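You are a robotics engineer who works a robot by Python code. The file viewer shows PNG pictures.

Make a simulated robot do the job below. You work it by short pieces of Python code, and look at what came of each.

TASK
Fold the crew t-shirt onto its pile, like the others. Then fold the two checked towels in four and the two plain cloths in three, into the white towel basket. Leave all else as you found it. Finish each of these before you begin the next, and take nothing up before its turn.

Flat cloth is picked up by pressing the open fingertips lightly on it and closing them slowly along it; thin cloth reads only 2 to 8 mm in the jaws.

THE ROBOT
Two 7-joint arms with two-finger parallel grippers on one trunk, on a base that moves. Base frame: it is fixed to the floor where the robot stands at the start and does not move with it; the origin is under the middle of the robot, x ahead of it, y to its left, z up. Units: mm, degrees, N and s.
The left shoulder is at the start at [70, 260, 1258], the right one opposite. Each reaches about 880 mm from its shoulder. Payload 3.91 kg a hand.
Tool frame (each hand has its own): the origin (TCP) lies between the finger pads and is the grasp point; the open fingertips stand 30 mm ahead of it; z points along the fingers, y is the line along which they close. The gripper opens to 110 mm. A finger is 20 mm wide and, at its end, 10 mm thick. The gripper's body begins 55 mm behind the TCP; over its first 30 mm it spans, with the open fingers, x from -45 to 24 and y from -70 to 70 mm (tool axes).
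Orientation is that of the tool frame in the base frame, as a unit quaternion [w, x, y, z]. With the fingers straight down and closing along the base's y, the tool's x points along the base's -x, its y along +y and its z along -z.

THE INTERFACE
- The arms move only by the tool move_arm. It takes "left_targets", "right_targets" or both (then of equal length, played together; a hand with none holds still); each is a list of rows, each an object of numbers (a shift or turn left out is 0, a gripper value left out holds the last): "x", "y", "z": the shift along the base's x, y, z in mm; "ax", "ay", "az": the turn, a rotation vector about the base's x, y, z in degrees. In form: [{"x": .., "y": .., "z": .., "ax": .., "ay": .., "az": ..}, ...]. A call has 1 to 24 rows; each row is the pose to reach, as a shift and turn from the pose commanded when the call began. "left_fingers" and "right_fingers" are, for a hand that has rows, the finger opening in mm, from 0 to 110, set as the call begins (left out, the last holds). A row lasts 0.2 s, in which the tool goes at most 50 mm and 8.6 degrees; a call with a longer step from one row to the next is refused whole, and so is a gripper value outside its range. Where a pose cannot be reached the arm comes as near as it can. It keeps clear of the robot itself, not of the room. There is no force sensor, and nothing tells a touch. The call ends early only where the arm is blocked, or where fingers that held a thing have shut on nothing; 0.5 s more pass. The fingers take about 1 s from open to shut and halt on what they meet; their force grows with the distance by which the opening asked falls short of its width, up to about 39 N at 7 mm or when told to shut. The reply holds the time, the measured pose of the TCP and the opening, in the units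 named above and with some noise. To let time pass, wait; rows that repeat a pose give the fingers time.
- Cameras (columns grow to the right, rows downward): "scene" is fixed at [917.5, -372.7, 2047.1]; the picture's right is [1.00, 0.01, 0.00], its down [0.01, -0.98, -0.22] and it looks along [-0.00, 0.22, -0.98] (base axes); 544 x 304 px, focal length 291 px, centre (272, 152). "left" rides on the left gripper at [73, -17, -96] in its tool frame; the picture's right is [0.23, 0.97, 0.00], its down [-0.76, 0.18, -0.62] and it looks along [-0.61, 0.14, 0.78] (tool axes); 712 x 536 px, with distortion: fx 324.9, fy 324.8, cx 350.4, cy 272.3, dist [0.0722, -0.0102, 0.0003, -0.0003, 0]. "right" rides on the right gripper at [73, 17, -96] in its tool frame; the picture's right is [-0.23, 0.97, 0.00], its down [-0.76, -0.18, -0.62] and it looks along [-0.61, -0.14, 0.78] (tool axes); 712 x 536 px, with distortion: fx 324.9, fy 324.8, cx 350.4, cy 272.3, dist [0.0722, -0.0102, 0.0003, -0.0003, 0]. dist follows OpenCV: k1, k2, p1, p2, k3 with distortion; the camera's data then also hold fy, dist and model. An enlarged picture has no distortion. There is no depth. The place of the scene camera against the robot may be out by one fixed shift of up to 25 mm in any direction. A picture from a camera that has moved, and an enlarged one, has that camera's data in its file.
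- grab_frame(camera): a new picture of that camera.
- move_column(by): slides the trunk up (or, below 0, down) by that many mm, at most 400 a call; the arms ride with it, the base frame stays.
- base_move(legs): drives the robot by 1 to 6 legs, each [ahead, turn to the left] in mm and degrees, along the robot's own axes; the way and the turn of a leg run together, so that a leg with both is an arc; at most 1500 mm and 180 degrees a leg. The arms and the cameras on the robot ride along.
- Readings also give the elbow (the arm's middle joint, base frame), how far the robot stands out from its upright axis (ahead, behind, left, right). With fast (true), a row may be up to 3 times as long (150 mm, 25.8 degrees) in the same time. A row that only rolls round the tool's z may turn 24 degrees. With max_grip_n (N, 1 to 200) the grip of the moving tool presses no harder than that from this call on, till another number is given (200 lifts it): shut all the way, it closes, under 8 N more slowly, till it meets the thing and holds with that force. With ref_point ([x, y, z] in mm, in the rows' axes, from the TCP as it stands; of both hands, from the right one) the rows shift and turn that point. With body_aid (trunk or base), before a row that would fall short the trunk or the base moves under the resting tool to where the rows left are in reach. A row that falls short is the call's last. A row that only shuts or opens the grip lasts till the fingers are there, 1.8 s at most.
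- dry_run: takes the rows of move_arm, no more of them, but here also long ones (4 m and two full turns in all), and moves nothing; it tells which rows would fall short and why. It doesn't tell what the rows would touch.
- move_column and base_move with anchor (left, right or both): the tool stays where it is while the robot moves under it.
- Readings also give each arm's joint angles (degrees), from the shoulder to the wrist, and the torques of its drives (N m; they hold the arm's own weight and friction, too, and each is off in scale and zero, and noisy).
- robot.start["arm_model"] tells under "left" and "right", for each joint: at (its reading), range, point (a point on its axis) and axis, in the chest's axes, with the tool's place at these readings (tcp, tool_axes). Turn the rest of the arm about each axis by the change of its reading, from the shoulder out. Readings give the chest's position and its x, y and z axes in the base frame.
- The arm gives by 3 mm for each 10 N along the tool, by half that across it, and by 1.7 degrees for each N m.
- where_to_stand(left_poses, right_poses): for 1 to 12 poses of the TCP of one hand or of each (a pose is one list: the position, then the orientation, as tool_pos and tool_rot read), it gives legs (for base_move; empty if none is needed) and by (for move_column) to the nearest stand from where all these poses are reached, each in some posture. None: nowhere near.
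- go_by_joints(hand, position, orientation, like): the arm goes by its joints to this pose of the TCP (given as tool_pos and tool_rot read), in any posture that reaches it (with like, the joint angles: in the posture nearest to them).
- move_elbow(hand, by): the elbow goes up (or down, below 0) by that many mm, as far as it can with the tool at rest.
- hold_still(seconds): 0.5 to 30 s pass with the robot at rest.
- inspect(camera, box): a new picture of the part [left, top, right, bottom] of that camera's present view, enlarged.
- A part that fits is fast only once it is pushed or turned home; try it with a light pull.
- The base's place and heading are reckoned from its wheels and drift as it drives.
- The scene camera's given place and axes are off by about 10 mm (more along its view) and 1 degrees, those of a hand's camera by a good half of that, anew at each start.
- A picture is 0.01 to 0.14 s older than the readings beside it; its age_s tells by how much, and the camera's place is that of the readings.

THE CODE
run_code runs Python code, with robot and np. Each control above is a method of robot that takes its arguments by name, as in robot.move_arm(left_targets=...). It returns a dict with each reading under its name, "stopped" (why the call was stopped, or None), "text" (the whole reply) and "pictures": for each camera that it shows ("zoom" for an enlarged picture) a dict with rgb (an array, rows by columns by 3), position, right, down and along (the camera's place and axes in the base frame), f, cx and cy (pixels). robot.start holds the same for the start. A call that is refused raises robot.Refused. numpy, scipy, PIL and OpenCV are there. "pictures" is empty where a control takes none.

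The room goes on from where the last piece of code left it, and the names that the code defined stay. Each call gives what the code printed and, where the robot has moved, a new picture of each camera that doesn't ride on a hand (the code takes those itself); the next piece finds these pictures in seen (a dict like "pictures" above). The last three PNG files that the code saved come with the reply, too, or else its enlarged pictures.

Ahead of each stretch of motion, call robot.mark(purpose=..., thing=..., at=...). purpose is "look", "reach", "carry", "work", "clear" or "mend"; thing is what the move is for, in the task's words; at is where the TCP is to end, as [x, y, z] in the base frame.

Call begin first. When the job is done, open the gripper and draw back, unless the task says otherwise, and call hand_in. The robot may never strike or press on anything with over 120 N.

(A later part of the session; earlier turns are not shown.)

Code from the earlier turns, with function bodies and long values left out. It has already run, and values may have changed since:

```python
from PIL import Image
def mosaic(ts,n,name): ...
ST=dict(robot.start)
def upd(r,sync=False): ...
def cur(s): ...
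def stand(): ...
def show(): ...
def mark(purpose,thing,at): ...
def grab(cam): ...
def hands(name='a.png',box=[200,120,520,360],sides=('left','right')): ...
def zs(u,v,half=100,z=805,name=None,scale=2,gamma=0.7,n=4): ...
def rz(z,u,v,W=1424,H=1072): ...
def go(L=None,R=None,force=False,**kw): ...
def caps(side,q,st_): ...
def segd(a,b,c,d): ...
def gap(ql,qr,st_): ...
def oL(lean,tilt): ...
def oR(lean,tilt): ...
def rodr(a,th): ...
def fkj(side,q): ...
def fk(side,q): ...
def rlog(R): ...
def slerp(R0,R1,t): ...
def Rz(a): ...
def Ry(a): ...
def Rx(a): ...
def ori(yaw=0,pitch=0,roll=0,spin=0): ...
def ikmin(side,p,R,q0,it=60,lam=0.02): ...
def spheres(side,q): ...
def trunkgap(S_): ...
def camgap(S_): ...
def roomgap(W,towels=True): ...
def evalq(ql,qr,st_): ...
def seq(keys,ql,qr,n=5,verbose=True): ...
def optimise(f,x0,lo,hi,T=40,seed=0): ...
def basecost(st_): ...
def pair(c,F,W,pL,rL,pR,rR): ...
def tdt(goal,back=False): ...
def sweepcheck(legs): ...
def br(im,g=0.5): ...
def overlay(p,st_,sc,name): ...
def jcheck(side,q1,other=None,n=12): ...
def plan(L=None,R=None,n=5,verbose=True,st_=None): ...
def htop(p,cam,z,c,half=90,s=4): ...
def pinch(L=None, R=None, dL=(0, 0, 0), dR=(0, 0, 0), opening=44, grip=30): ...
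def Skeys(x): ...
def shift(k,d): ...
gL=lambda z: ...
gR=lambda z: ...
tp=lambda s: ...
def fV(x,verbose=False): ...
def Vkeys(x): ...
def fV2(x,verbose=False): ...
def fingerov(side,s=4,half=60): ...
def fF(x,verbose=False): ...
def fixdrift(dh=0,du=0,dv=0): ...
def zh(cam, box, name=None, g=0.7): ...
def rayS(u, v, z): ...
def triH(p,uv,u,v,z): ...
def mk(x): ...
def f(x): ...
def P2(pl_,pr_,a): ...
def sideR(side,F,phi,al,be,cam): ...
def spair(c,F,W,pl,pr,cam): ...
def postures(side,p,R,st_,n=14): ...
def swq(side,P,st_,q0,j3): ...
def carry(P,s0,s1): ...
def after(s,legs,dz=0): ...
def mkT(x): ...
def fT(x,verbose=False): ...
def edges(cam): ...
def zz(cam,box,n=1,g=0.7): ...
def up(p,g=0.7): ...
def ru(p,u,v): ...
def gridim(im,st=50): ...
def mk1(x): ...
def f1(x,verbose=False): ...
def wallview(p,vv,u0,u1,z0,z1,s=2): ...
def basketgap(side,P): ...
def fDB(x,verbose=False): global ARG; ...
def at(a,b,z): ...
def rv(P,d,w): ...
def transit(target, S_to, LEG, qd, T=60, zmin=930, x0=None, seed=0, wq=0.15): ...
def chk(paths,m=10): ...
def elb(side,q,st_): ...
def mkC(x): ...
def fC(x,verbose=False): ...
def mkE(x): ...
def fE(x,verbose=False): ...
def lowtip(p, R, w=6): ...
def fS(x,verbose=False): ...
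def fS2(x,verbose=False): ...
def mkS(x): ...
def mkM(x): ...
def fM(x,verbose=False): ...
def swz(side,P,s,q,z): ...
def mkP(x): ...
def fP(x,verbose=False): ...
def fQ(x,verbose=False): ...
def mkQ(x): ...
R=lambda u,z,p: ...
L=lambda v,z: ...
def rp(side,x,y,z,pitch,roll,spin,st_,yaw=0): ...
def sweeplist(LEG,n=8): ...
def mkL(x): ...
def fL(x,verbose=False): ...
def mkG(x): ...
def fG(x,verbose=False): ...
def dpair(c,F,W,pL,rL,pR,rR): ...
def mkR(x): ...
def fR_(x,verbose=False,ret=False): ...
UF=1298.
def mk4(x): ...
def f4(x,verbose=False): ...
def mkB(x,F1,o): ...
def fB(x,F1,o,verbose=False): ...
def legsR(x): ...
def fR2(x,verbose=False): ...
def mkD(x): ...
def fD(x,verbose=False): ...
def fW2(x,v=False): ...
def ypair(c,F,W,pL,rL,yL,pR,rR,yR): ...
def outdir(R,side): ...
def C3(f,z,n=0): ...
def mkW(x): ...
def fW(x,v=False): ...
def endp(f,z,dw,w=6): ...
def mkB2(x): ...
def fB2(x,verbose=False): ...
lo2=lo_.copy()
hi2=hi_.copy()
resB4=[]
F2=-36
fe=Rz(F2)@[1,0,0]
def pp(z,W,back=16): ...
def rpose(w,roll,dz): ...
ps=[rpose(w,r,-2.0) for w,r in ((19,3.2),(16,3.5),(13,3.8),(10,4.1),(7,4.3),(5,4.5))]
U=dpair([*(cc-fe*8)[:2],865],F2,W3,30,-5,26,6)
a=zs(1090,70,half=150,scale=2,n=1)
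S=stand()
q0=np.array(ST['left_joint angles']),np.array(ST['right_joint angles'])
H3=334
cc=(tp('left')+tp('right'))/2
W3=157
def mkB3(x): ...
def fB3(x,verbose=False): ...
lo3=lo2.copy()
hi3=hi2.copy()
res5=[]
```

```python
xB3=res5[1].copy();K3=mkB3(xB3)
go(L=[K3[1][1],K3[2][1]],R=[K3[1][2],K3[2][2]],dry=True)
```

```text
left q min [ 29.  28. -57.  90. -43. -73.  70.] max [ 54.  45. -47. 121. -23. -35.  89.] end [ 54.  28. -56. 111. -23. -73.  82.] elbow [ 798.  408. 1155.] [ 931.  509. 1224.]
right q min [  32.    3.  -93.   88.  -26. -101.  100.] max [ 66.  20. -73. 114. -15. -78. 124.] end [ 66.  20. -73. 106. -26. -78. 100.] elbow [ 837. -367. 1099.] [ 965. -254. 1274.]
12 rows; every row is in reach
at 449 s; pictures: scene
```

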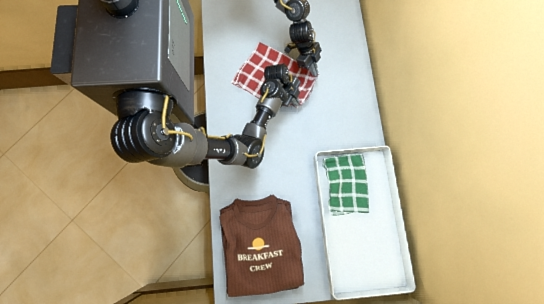

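```python
xB3[0]=-35;xB3[7:9]=[1245,0];c=fB3(xB3,True);K3=mkB3(xB3);assert c<75
go(L=[K3[1][1],K3[2][1]],R=[K3[1][2],K3[2][2]],step=32,astep=7)
hands('a.png',box=[0,0,712,536])
a=zs(1220,80,half=250,scale=2,n=1);Image.fromarray(a).save('b.png')
```

```text
[ 565    2   -1 1417] L [ 37  29 -59  81 -44 -32  66] R [ 29   0 -68  80 -14 -90 114] {'gap': 49, 'trunk': 46, 'cam': 85, 'room': 116, 'lim': 22, 'j4': 79} err 0 jump 0
[ 565    2   -1 1417] L [ 34  38 -49 112 -39 -45  83] R [ 53  16 -91 112 -20 -93 122] {'gap': 59, 'trunk': 61, 'cam': 83, 'room': 66, 'lim': 21, 'j4': 92} err 0 jump 12
[ 565    2   -1 1417] L [ 56  25 -60 110 -18 -76  81] R [ 64  24 -71 109 -27 -77 100] {'gap': 53, 'trunk': 93, 'cam': 77, 'room': 84, 'lim': 25, 'j4': 108} err 0 jump 14
[ 615   -9  -23 1417] L [ 56  25 -61 110 -18 -76  81] R [ 65  24 -71 109 -27 -77 100] {'gap': 51, 'trunk': 105, 'cam': 76, 'room': 124, 'lim': 32, 'j4': 108} err 0 jump 2
[ 615   -9  -23 1417] L [ 68   9 -60  87 -15 -78  83] R [ 77  18 -53  71 -47 -44  82] {'gap': 50, 'trunk': 78, 'cam': 76, 'room': 69, 'lim': 32, 'j4': 71} err 0 jump 15
[ 615   -9  -23 1285] L [ 68   9 -60  87 -15 -78  83] R [ 77  18 -53  71 -47 -44  82] {'gap': 56, 'trunk': 78, 'cam': 76, 'room': 69, 'lim': 32, 'j4': 71} err 0 jump 0
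[ 615   -9  -23 1285] L [  41   -3  -56   98  -14 -102   87] R [ 55  37 -43  92 -72 -19  93] {'gap': 66, 'trunk': 43, 'cam': 59, 'room': 69, 'lim': 12, 'j4': 81} err 0 jump 13
[ 615   -9  -23 1285] L [ 46  -7 -39  49 -16 -63  75] R [ 56  11 -58  42 -31 -24  58] {'gap': 56, 'trunk': 40, 'cam': 67, 'room': 75, 'lim': 16, 'j4': 41} err 0 jump 23
basket gaps [97.  6.] [-234. -339. -392. -521. -504. -504. -576. -445.]
l pos [1220.4   82.8 1235.4] err [0.2 0.3 0. ] z-axis [ 91 -14 -38] w 2.3 q [ 55  25 -60 110 -19 -75  81] elbow [ 942  388 1228]
r pos [1214.9  -82.6 1234.8] err [ 0.3 -1.  -0.2] z-axis [ 92  10 -37] w 3.2 q [ 66  24 -71 108 -30 -76 104] elbow [ 958 -393 1277]
stand [ 564.7    1.8   -1.  1416.7] t 451.9
at 453 s; pictures: scene, a.png, b.png
```

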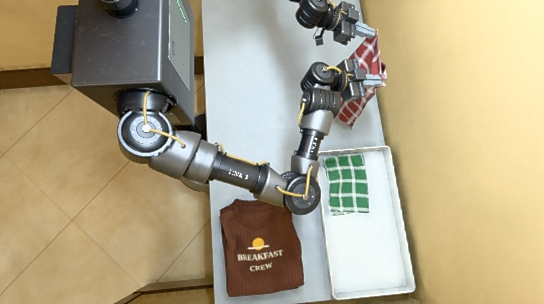

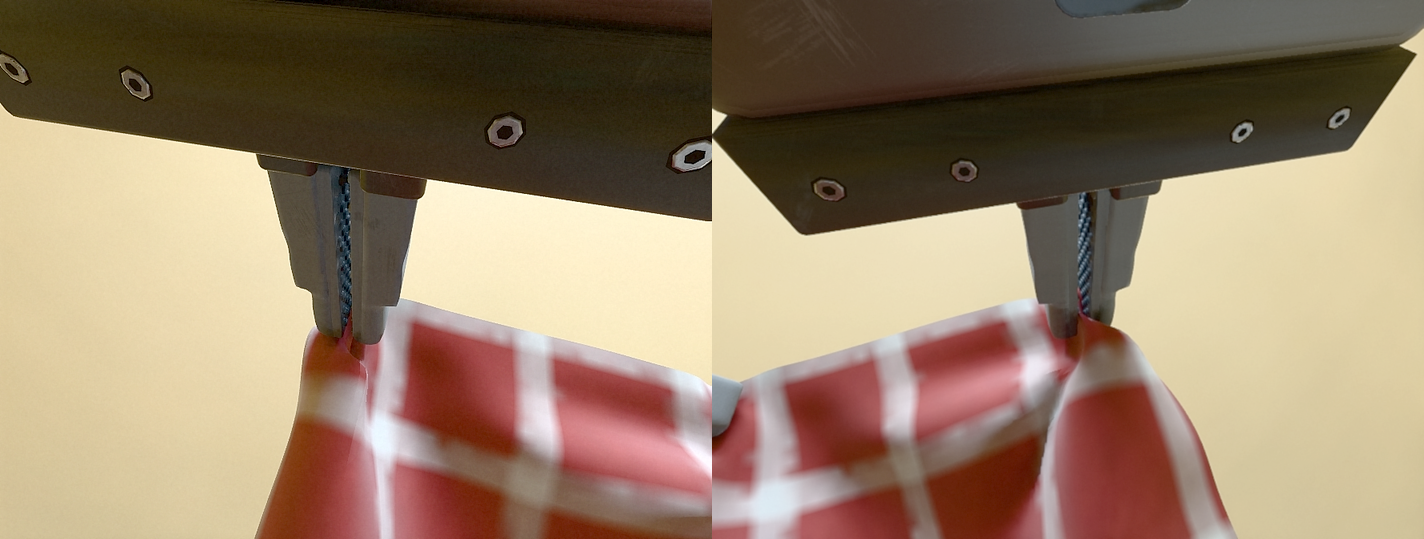

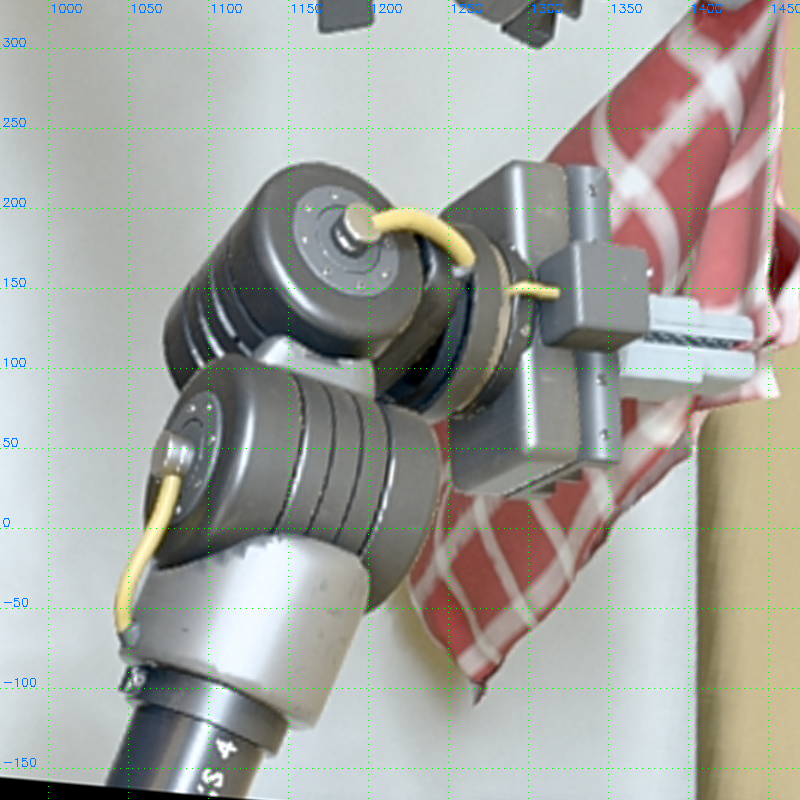

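```python
LEG=[(round(xB3[32]),round(xB3[33]))];g,col=sweepcheck(LEG);assert g>50 and col<=613
r=upd(robot.base_move(legs=[list(l) for l in LEG]),True);fixdrift(-0.5);show()
mosaic([fingerov('left'),fingerov('right')],2,'c.png')
plan(L=[K3[4][1]],R=[K3[4][2]])
```

```text
legs [(52, -22)] room gap 122 column u 610 end [615.2  -9.  -23. ]
l pos [1254.9 -177.4 1235.1] err [0. 0. 0.] z-axis [ 80 -47 -38] w 2.3 q [ 55  25 -60 110 -18 -75  81] elbow [1109  210 1228]
r pos [1187.8 -328.4 1235. ] err [0. 0. 0.] z-axis [ 90 -25 -37] w 3.2 q [ 65  24 -71 108 -30 -76 103] elbow [ 834 -520 1276]
stand [ 615.2   -6.2  -23.1 1416.7] t 456.7
left mm per shown px 0.12
right mm per shown px 0.115
[ 615   -6  -23 1417] L [ 56  25 -60 110 -18 -76  81] R [ 66  24 -71 108 -30 -76 103] {'gap': 55, 'trunk': 105, 'cam': 77, 'room': 123, 'lim': 34, 'j4': 108} err 0 jump 0
[ 615   -6  -23 1417] L [ 68   9 -60  87 -14 -78  83] R [ 79  19 -57  71 -46 -42  86] {'gap': 51, 'trunk': 78, 'cam': 75, 'room': 69, 'lim': 31, 'j4': 71} err 0 jump 9
at 457 s; pictures: scene, c.png
```

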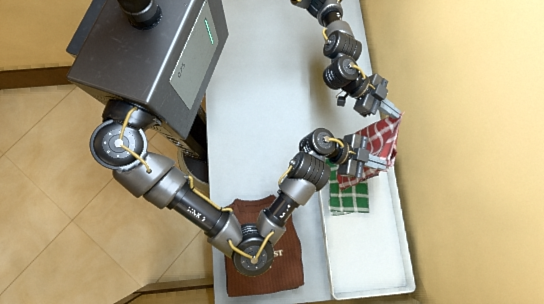

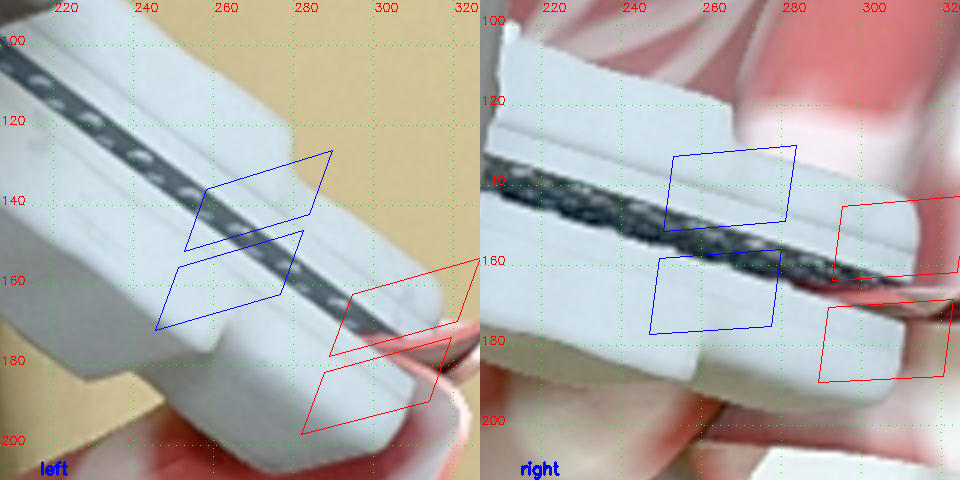

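```python
fixdrift(0,-5,-2);S=stand();s4=S.copy();s4[3]-=132;vb=-355
q0=np.array(ST['left_joint angles']),np.array(ST['right_joint angles'])
Bp=dpair((UF+30,vb,1195),0,W3,*xB3[14:18])
c,out=seq([(S,cur('left'),cur('right')),(s4,cur('left'),cur('right')),(s4,*Bp),(s4,*K3[6][1:]),(s4,*K3[7][1:])],*q0,n=4)
print([elb('right',a[1],s4) for a in out])
```

```text
[ 610   -8  -23 1417] L [ 56  25 -60 110 -18 -76  81] R [ 66  24 -71 108 -30 -76 103] {'gap': 55, 'trunk': 105, 'cam': 77, 'room': 123, 'lim': 34, 'j4': 108} err 0 jump 0
[ 610   -8  -23 1285] L [ 48  -5 -12 111 -44 -93  53] R [ 51  -8 -10 109 -66 -94  73] {'gap': 55, 'trunk': 43, 'cam': 42, 'room': 117, 'lim': 14, 'j4': 108} err 0 jump 18
[ 610   -8  -23 1285] L [ 70   9 -57  87 -24 -79  89] R [ 68  10 -29  71 -49 -57  63] {'gap': 51, 'trunk': 59, 'cam': 57, 'room': 74, 'lim': 18, 'j4': 71} err 0 jump 14
[ 610   -8  -23 1285] L [  40   -5  -51   97  -24 -102   93] R [ 49  29 -25  88 -84 -28  87] {'gap': 63, 'trunk': 40, 'cam': 63, 'room': 97, 'lim': 0, 'j4': 77} err 3 jump 18
[ 610   -8  -23 1285] L [ 49  -6 -43  46 -22 -60  83] R [ 53   8 -43  39 -31 -30  44] {'gap': 56, 'trunk': 43, 'cam': 70, 'room': 74, 'lim': 10, 'j4': 39} err 0 jump 19
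[array([ 825.6, -521.1, 1145.9]), array([ 879.6, -339.9, 1071.6]), array([ 881.5, -464. , 1172.2]), array([ 756.2, -538.1, 1082.3]), array([ 848.5, -426.8, 1073.2])]
at 457 s; pictures: none, as the robot has not moved
```

```python
B=dpair((UF+35,vb,1315),0,W3,*xB3[14:18])
c,out=seq([(S,cur('left'),cur('right')),(S,*B),(s4,*(carry(P,S,s4) for P in B)),(s4,*K3[6][1:]),(s4,*K3[7][1:])],*q0,n=4)
mark('carry','red checked towel',B[1][0]-[0,0,132])
go(L=[B[0]],R=[B[1]],step=25,astep=6,quiet=True)
r=upd(robot.move_column(by=-132),True);show()
a=zs(1300,-330,half=180,scale=2.2,n=1,z=830);Image.fromarray(a).save('b.png')
```

```text
[ 610   -8  -23 1417] L [ 56  25 -60 110 -18 -76  81] R [ 66  24 -71 108 -30 -76 103] {'gap': 55, 'trunk': 105, 'cam': 77, 'room': 123, 'lim': 34, 'j4': 108} err 0 jump 0
[ 610   -8  -23 1417] L [ 68   9 -59  87 -15 -78  82] R [ 79  18 -57  70 -47 -42  85] {'gap': 51, 'trunk': 79, 'cam': 75, 'room': 69, 'lim': 32, 'j4': 69} err 0 jump 12
[ 610   -8  -23 1285] L [ 68   9 -59  87 -15 -78  82] R [ 79  18 -57  70 -47 -42  85] {'gap': 56, 'trunk': 79, 'cam': 76, 'room': 69, 'lim': 32, 'j4': 69} err 0 jump 0
[ 610   -8  -23 1285] L [  41   -3  -55   98  -15 -102   87] R [ 57  38 -48  91 -68 -17  94] {'gap': 63, 'trunk': 43, 'cam': 59, 'room': 64, 'lim': 13, 'j4': 78} err 0 jump 9
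[ 610   -8  -23 1285] L [ 47  -7 -39  47 -17 -62  75] R [ 58  10 -63  39 -31 -21  62] {'gap': 56, 'trunk': 40, 'cam': 65, 'room': 73, 'lim': 16, 'j4': 39} err 0 jump 19
l pos [1305.7 -266.3 1195. ] err [0. 0. 0.] z-axis [ 87 -36 -34] w 2.3 q [ 68   9 -58  87 -16 -78  82] elbow [1117   94 1160]
r pos [1306.1 -429.4 1198.5] err [0. 0. 0.] z-axis [ 87 -12 -48] w 3.2 q [ 79  18 -57  71 -47 -43  86] elbow [ 872 -508 1232]
stand [ 610.2   -8.2  -23.1 1283.8] t 462.5
at 463 s; pictures: scene, b.png
```

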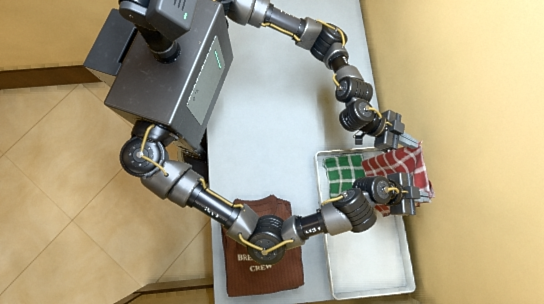

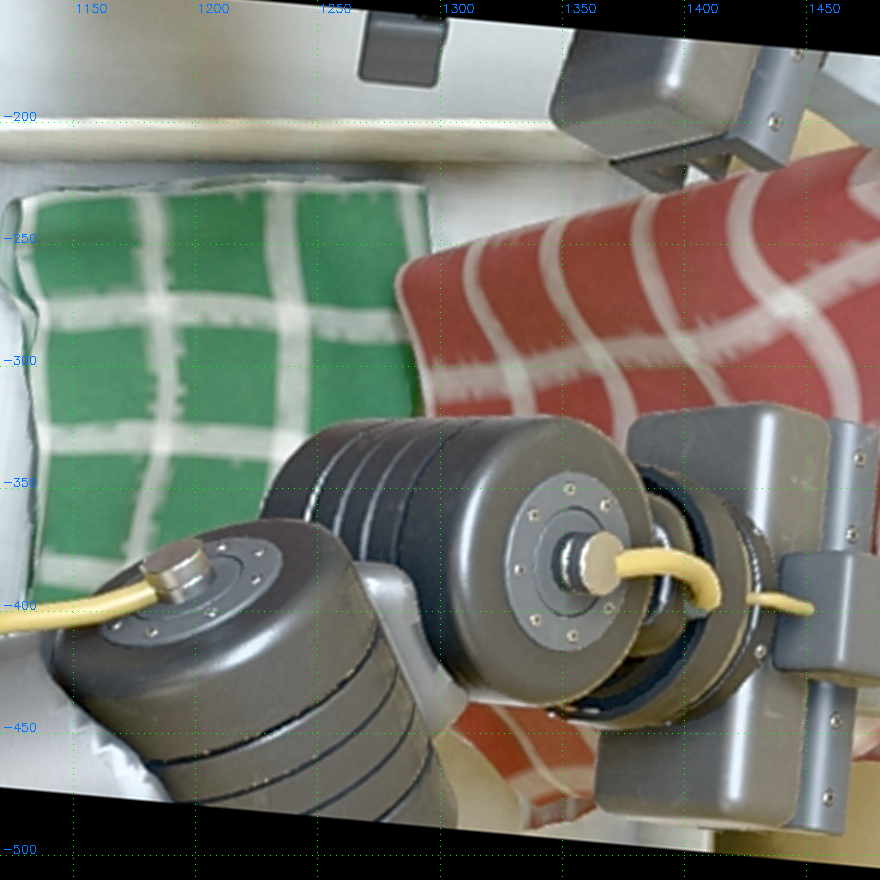

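```python
oa=np.array(xB3[14:18]);ob=np.array(xB3[18:22])
Pk=[dpair((1368,vb,1170),0,W3,*oa),dpair((1345,vb,1143),0,W3,*oa),dpair((1255,vb,1068),0,W3,*(0.55*oa+0.45*ob))]
plan(L=[p[0] for p in Pk],R=[p[1] for p in Pk])
mark('work','red checked towel',K3[7][2][0])
go(L=[p[0] for p in Pk],R=[p[1] for p in Pk],step=[13,13,17],astep=6)
a=zs(1270,-340,half=180,scale=2.2,n=1,z=820);Image.fromarray(a).save('b.png')
hands('a.png',box=[0,0,712,536])
```

```text
[ 610   -8  -23 1284] L [ 69   9 -59  87 -16 -78  82] R [ 79  18 -57  70 -47 -42  85] {'gap': 55, 'trunk': 78, 'cam': 76, 'room': 70, 'lim': 32, 'j4': 70} err 0 jump 0
[ 610   -8  -23 1284] L [ 70  10 -61  80 -14 -71  82] R [ 81  13 -60  58 -40 -37  79] {'gap': 55, 'trunk': 79, 'cam': 77, 'room': 34, 'lim': 32, 'j4': 58} err 0 jump 2
[ 610   -8  -23 1284] L [ 68  11 -66  84 -10 -73  84] R [ 77  17 -60  67 -39 -40  81] {'gap': 56, 'trunk': 80, 'cam': 81, 'room': 39, 'lim': 33, 'j4': 60} err 0 jump 1
[ 610   -8  -23 1284] L [ 56   5 -57  92 -15 -88  84] R [ 70  27 -55  80 -56 -32  90] {'gap': 58, 'trunk': 66, 'cam': 69, 'room': 75, 'lim': 26, 'j4': 70} err 0 jump 4
l pos [1231.7 -267.4 1083.3] err [ 0.3 -0.1 -0.8] z-axis [ 78 -31 -54] w 2.3 q [ 55   5 -57  93 -12 -88  82] elbow [1074   83 1082]
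r pos [1231.9 -435.2 1086.5] err [-0.1  0.4 -0.7] z-axis [ 76   7 -64] w 3.2 q [ 69  27 -54  81 -57 -33  90] elbow [ 822 -546 1177]
stand [ 610.2   -8.2  -23.1 1284. ] t 466.9
at 467 s; pictures: scene, b.png, a.png
```

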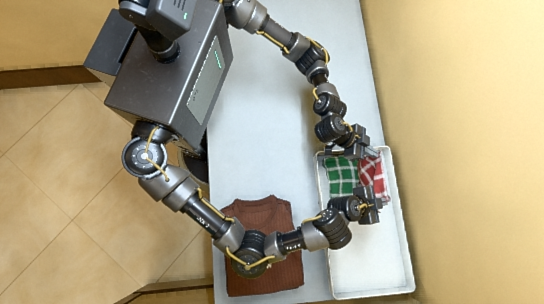

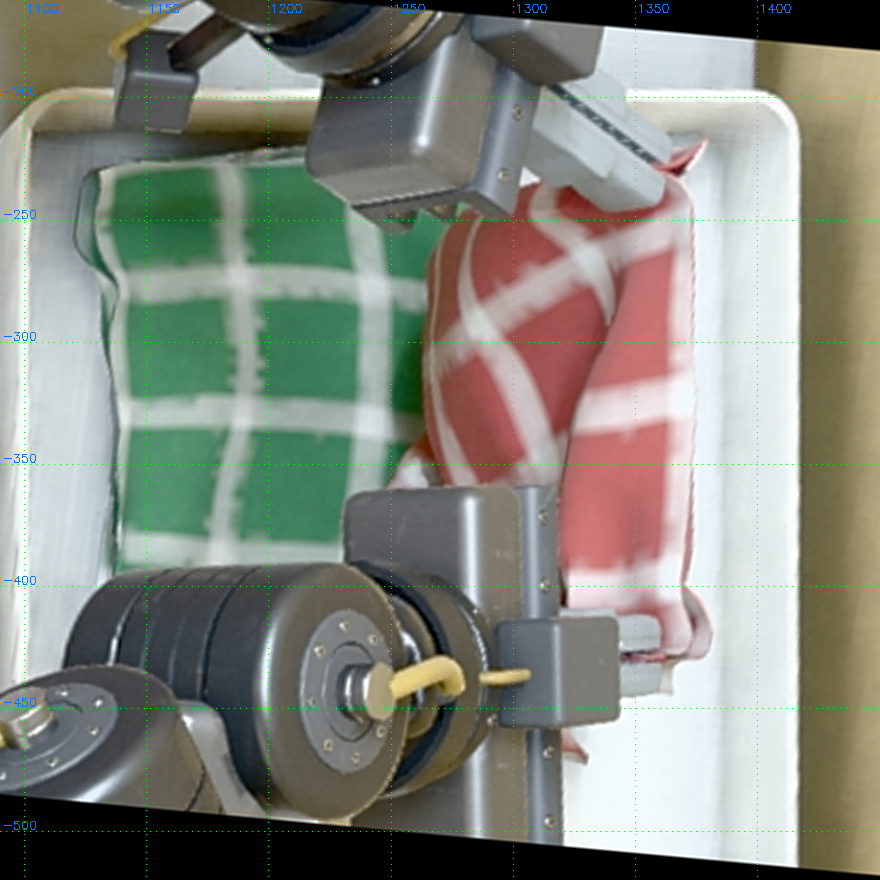

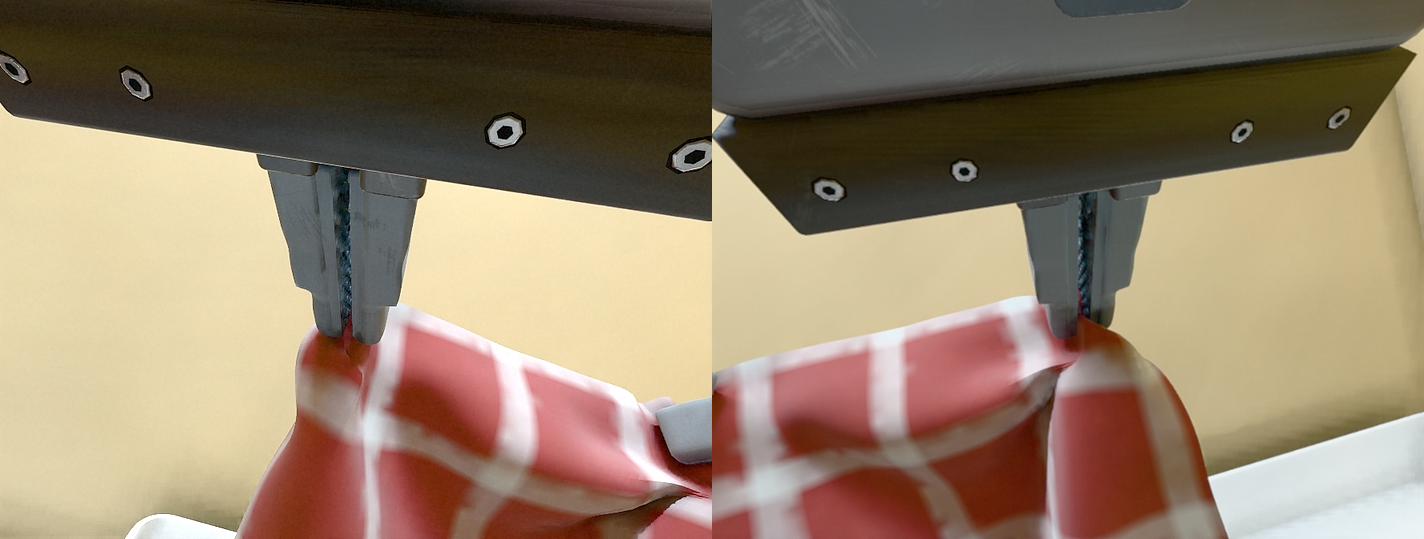

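```python
a=zs(1270,-340,half=70,scale=2.0,n=6,z=820,gamma=0.55);b=zs(1320,-450,half=70,scale=2.0,n=6,z=810,gamma=0.6);mosaic([a,b],2,'b.png')
pl=grab('left');pr=grab('right');mosaic([up(pl),up(pr)],2,'a.png')
```

```text
at 467 s; pictures: b.png, a.png
```

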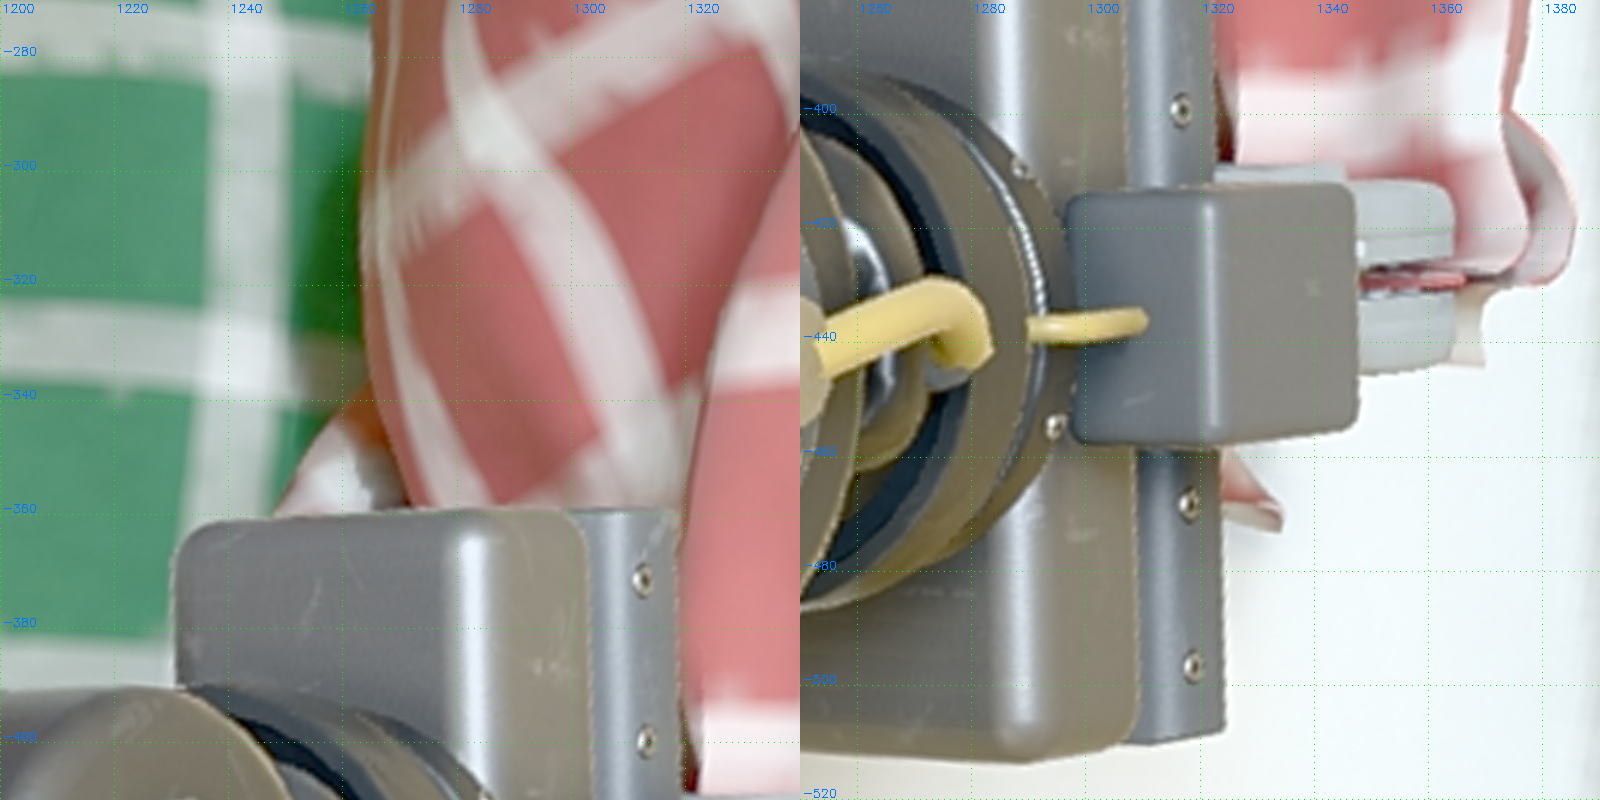

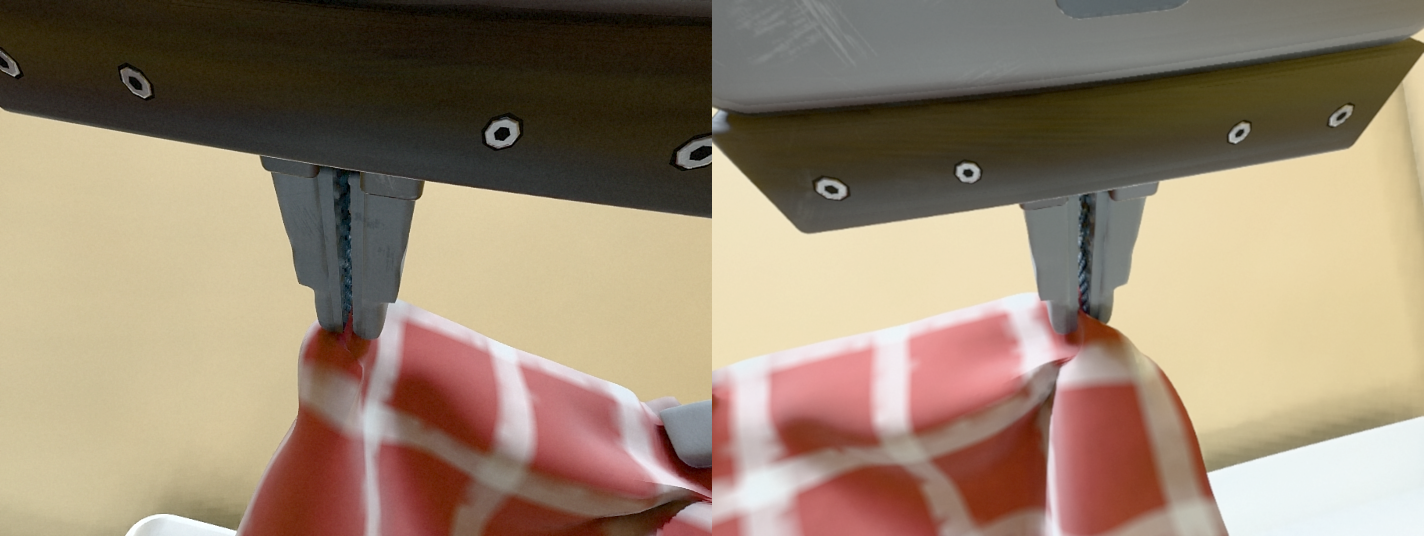

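```python
Ap=dpair((1138,vb,978),0,W3,*ob)
plan(L=[Ap[0]],R=[Ap[1]]);chk({'left':[Ap[0]],'right':[Ap[1]]},12)
go(L=[Ap[0]],R=[Ap[1]],step=18,astep=6)
a=zs(1230,-350,half=180,scale=2.2,n=1,z=820);Image.fromarray(a).save('b.png')
hands('a.png',box=[0,0,712,536])
```

```text
[ 610   -8  -23 1284] L [ 56   5 -57  92 -12 -88  82] R [ 69  27 -54  80 -56 -32  89] {'gap': 70, 'trunk': 66, 'cam': 68, 'room': 102, 'lim': 26, 'j4': 80} err 0 jump 0
[ 610   -8  -23 1284] L [  42   -3  -55   97  -10 -101   83] R [ 60  37 -52  89 -67 -16  94] {'gap': 73, 'trunk': 45, 'cam': 57, 'room': 65, 'lim': 14, 'j4': 82} err 0 jump 3
basket gap {'left': 105, 'right': 104}
l pos [1120.3 -268.4  999.5] err [ 0.9  0.9 -0.9] z-axis [ 62 -24 -75] w 2.3 q [  42   -2  -55   98   -9 -101   82] elbow [1002   61 1015]
r pos [1121.2 -442.1 1000.4] err [ 0.3  0.3 -0.5] z-axis [ 57  29 -77] w 3.2 q [ 60  38 -52  90 -66 -17  95] elbow [ 753 -583 1145]
stand [ 610.2   -8.2  -23.1 1284.5] t 469.6
at 470 s; pictures: scene, b.png, a.png
```

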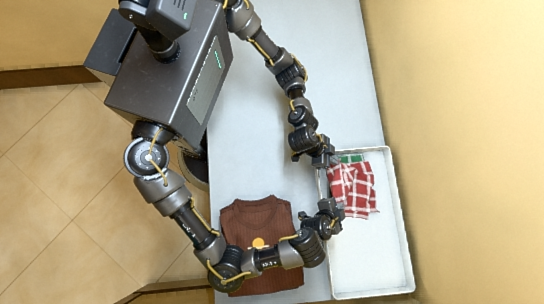

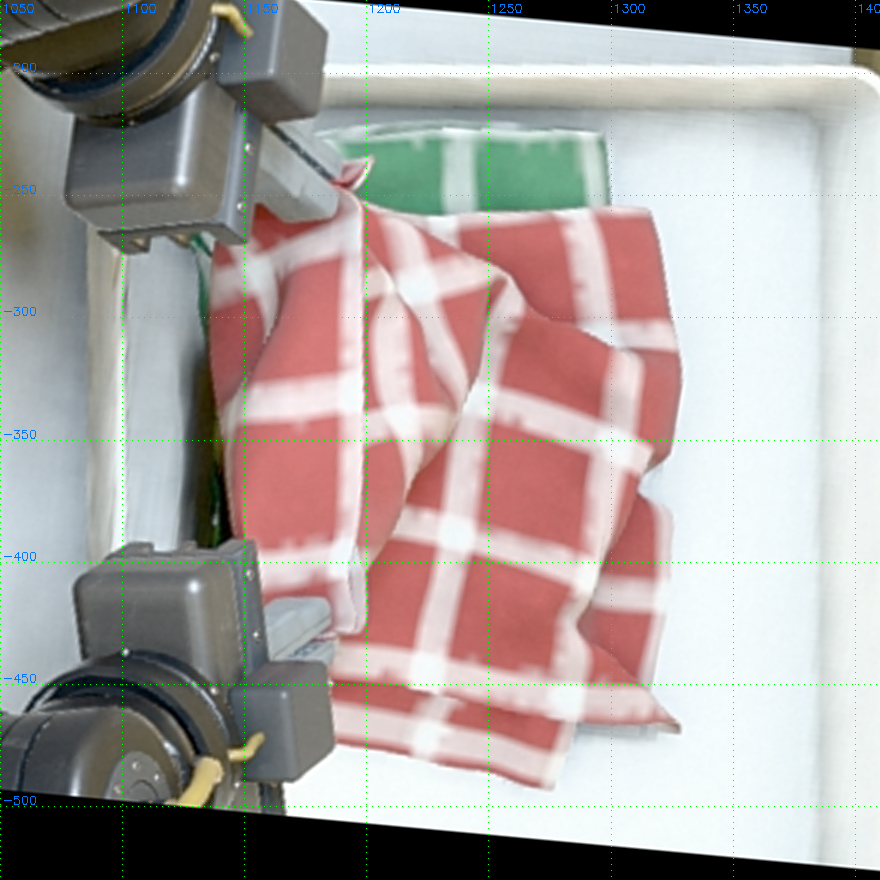

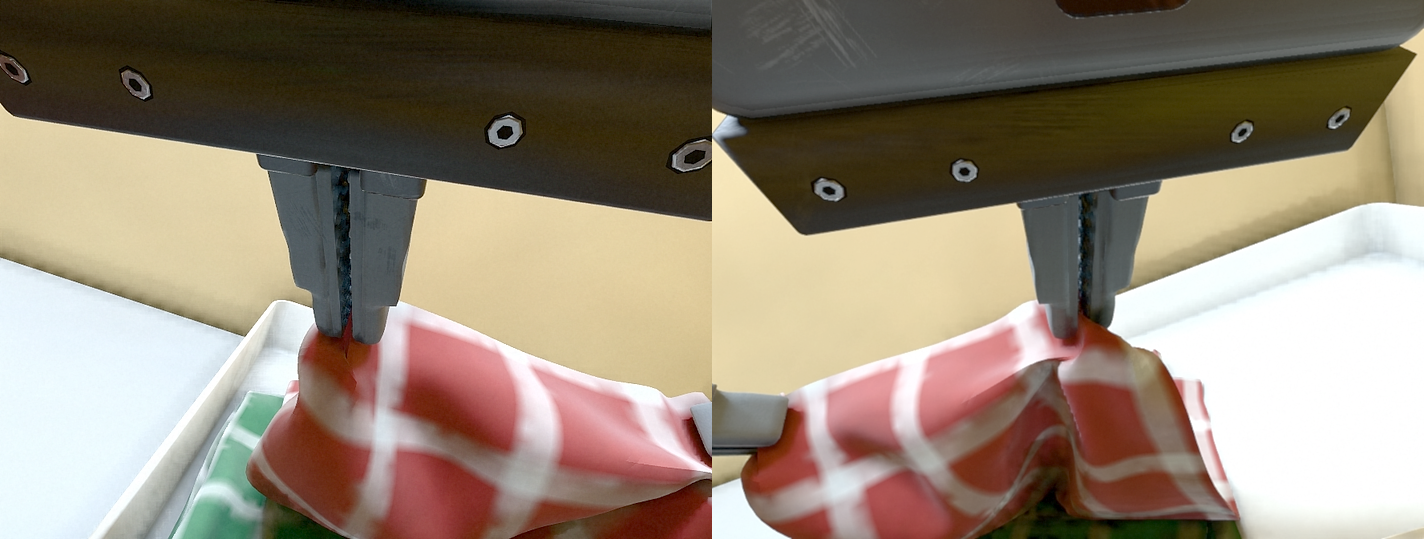

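```python
a=zs(1245,-365,half=145,scale=3,n=6,z=820,gamma=0.9);Image.fromarray(a).save('b.png')
mosaic([up(zz('left',[180,330,500,536])),up(zz('right',[260,330,580,536]))],2,'a.png')
```

```text
at 470 s; pictures: b.png, a.png
```

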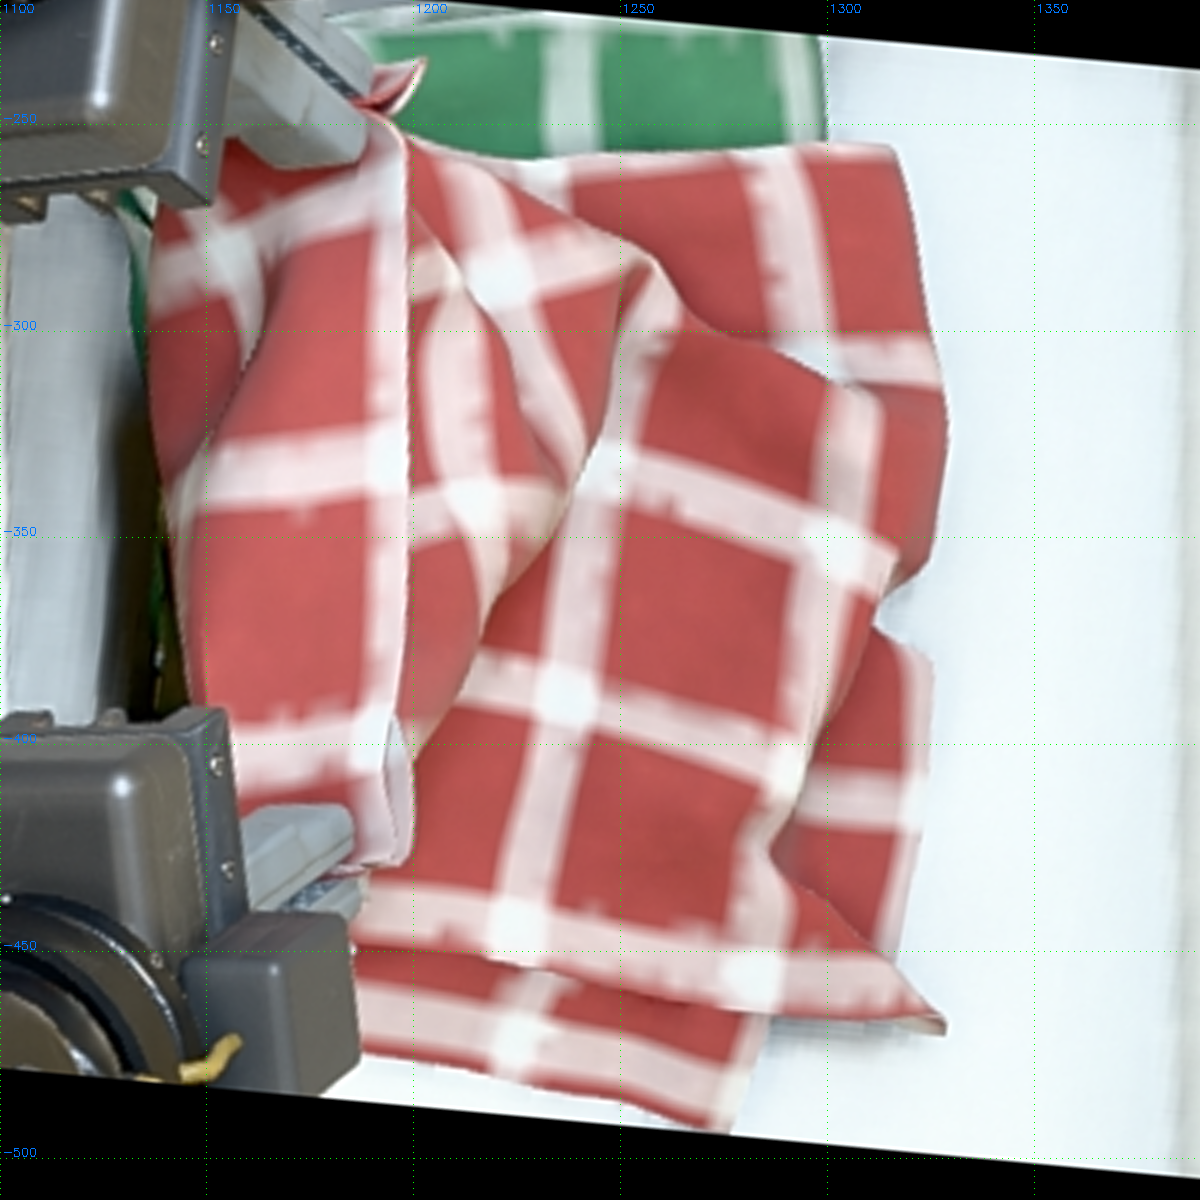

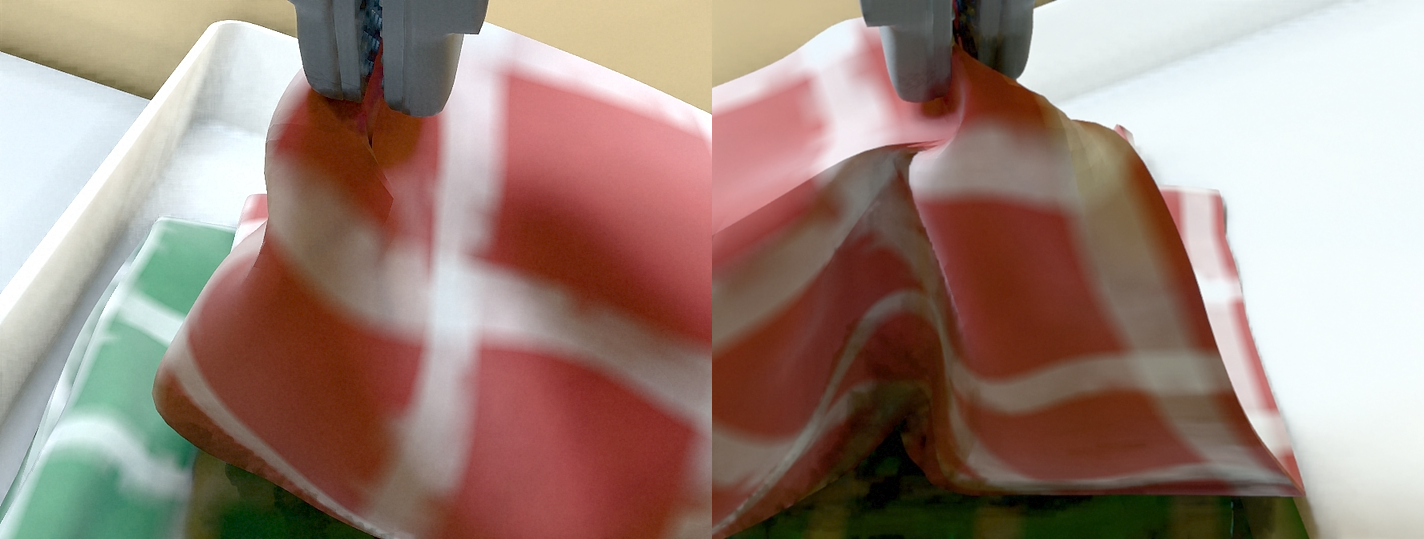

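```python
S=stand();q0=np.array(ST['left_joint angles']),np.array(ST['right_joint angles']);vb=-350
KEYS=[(1262,1085),(1376,1228),(1300,1135),(1215,1075),(1122,985)]
def mkW(x):
    X=np.array(x).reshape(-1,4)
    return [(S,cur('left'),cur('right'))]+[(S,*dpair((u,vb,z),0,W3+1,*a)) for (u,z),a in zip(KEYS,X)]
def fW(x,v=False):
    K=mkW(x);c,out=seq(K,*q0,n=3,verbose=v);X=np.array(x).reshape(-1,4)
    E=np.array([elb('right',a[1],S) for a in out]);c+=0.6*np.maximum(0,-570-E[1:,1]).sum()
    if v: print(np.round(E[:,1]))
    w=np.array([0.02,0.15,0.15,0.1,0.05])
    return c+(w*(np.abs(X[:,0]-88)+np.abs(X[:,2]-88)+np.abs(X[:,1])+np.abs(X[:,3])+np.abs(X[:,0]-X[:,2]))).sum()+sum(3*max(0,-6-q[1]) for a in out for q in a)
x0=[55,-18,50,4, 75,-20,70,-5, 70,-20,65,0, 55,-18,50,4, 42,-14,40,14]
xW4=optimise(fW,x0,[20,-40,20,-30]*5,[92,10,92,40]*5,T=60);print(np.round(xW4).astype(int).reshape(-1,4));fW(xW4,True)
```

```text
evals 3813 cost 15.9
[[ 81   0  74  14]
 [ 88 -11  88   0]
 [ 89 -12  89   0]
 [ 89 -10  88   2]
 [ 70 -16  70   0]]
[ 610   -8  -23 1284] L [  42   -2  -56   97   -9 -101   82] R [ 60  38 -52  89 -66 -16  94] {'gap': 88, 'trunk': 45, 'cam': 57, 'room': 65, 'lim': 14, 'j4': 89} err 0 jump 0
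[ 610   -8  -23 1284] L [  75   -1  -95   80  -11 -103  111] R [ 54  31 -47  85 -28 -16  65] {'gap': 57, 'trunk': 56, 'cam': 64, 'room': 68, 'lim': 11, 'j4': 79} err 0 jump 13
[ 610   -8  -23 1284] L [ 90   8 -96  76 -13 -79 109] R [ 66  16 -48  68 -10 -24  54] {'gap': 50, 'trunk': 67, 'cam': 78, 'room': 27, 'lim': 18, 'j4': 67} err 0 jump 9
[ 610   -8  -23 1284] L [  87    5 -109   86   -7  -92  117] R [ 51  24 -51  85   1 -26  50] {'gap': 50, 'trunk': 73, 'cam': 85, 'room': 53, 'lim': 22, 'j4': 74} err 0 jump 7
[ 610   -8  -23 1284] L [  81   -1 -113   90   -6 -106  120] R [ 40  34 -51  99   6 -25  48] {'gap': 50, 'trunk': 60, 'cam': 74, 'room': 89, 'lim': 8, 'j4': 87} err 0 jump 5
[ 610   -8  -23 1284] L [  68    1 -107  100   -2 -105  117] R [ 33  44 -53 112  -3 -39  57] {'gap': 53, 'trunk': 59, 'cam': 74, 'room': 39, 'lim': 8, 'j4': 94} err 0 jump 5
[-580. -550. -485. -511. -537. -567.]
at 470 s; pictures: none, as the robot has not moved
```

```python
xW4[0:4]=[66,-8,64,8];xW4[12]=84;fW(xW4,True);KW=mkW(xW4)
mark('mend','red checked towel',KW[2][2][0])
go(L=[k[1] for k in KW[1:3]],R=[k[2] for k in KW[1:3]],step=26,astep=6)
robot.hold_still(seconds=1.0)
a=zs(1330,-350,half=170,scale=2.4,n=1,z=880,gamma=0.8);Image.fromarray(a).save('b.png')
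hands('a.png',box=[0,0,712,536])
```

```text
[ 610   -8  -23 1284] L [  42   -2  -56   97   -9 -101   82] R [ 60  38 -52  89 -66 -16  94] {'gap': 88, 'trunk': 45, 'cam': 57, 'room': 65, 'lim': 14, 'j4': 89} err 0 jump 0
[ 610   -8  -23 1284] L [ 67   5 -75  88 -11 -97  96] R [ 61  30 -50  86 -39 -28  76] {'gap': 59, 'trunk': 54, 'cam': 60, 'room': 71, 'lim': 14, 'j4': 86} err 0 jump 11
[ 610   -8  -23 1284] L [ 89   9 -95  77  -8 -80 104] R [ 68  17 -52  68  -9 -24  57] {'gap': 50, 'trunk': 73, 'cam': 75, 'room': 27, 'lim': 23, 'j4': 67} err 0 jump 10
[ 610   -8  -23 1284] L [  87    5 -111   86   -1  -92  113] R [ 53  26 -55  85   3 -26  53] {'gap': 50, 'trunk': 73, 'cam': 83, 'room': 53, 'lim': 22, 'j4': 74} err 0 jump 7
[ 610   -8  -23 1284] L [  79    1 -109   92    0 -105  113] R [ 42  35 -56  99   9 -25  50] {'gap': 50, 'trunk': 63, 'cam': 72, 'room': 98, 'lim': 10, 'j4': 88} err 0 jump 5
[ 610   -8  -23 1284] L [  69    0 -109  100    2 -105  115] R [ 36  45 -58 112  -1 -39  59] {'gap': 53, 'trunk': 59, 'cam': 72, 'room': 39, 'lim': 9, 'j4': 95} err 0 jump 5
[-580. -551. -491. -520. -547. -576.]
l pos [1347.2 -264.  1228. ] err [ 0.6  1.1 -1.1] z-axis [ 98 -19  -4] w 2.3 q [ 89   9 -95  77  -8 -79 104] elbow [1134   80 1276]
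r pos [1346.3 -428.3 1228.6] err [ 0.3  0.8 -0.4] z-axis [100   0  -4] w 3.2 q [ 68  17 -52  69  -8 -25  57] elbow [ 861 -495 1163]
stand [ 610.2   -8.2  -23.1 1284.4] t 472.9
at 475 s; pictures: scene, b.png, a.png
```

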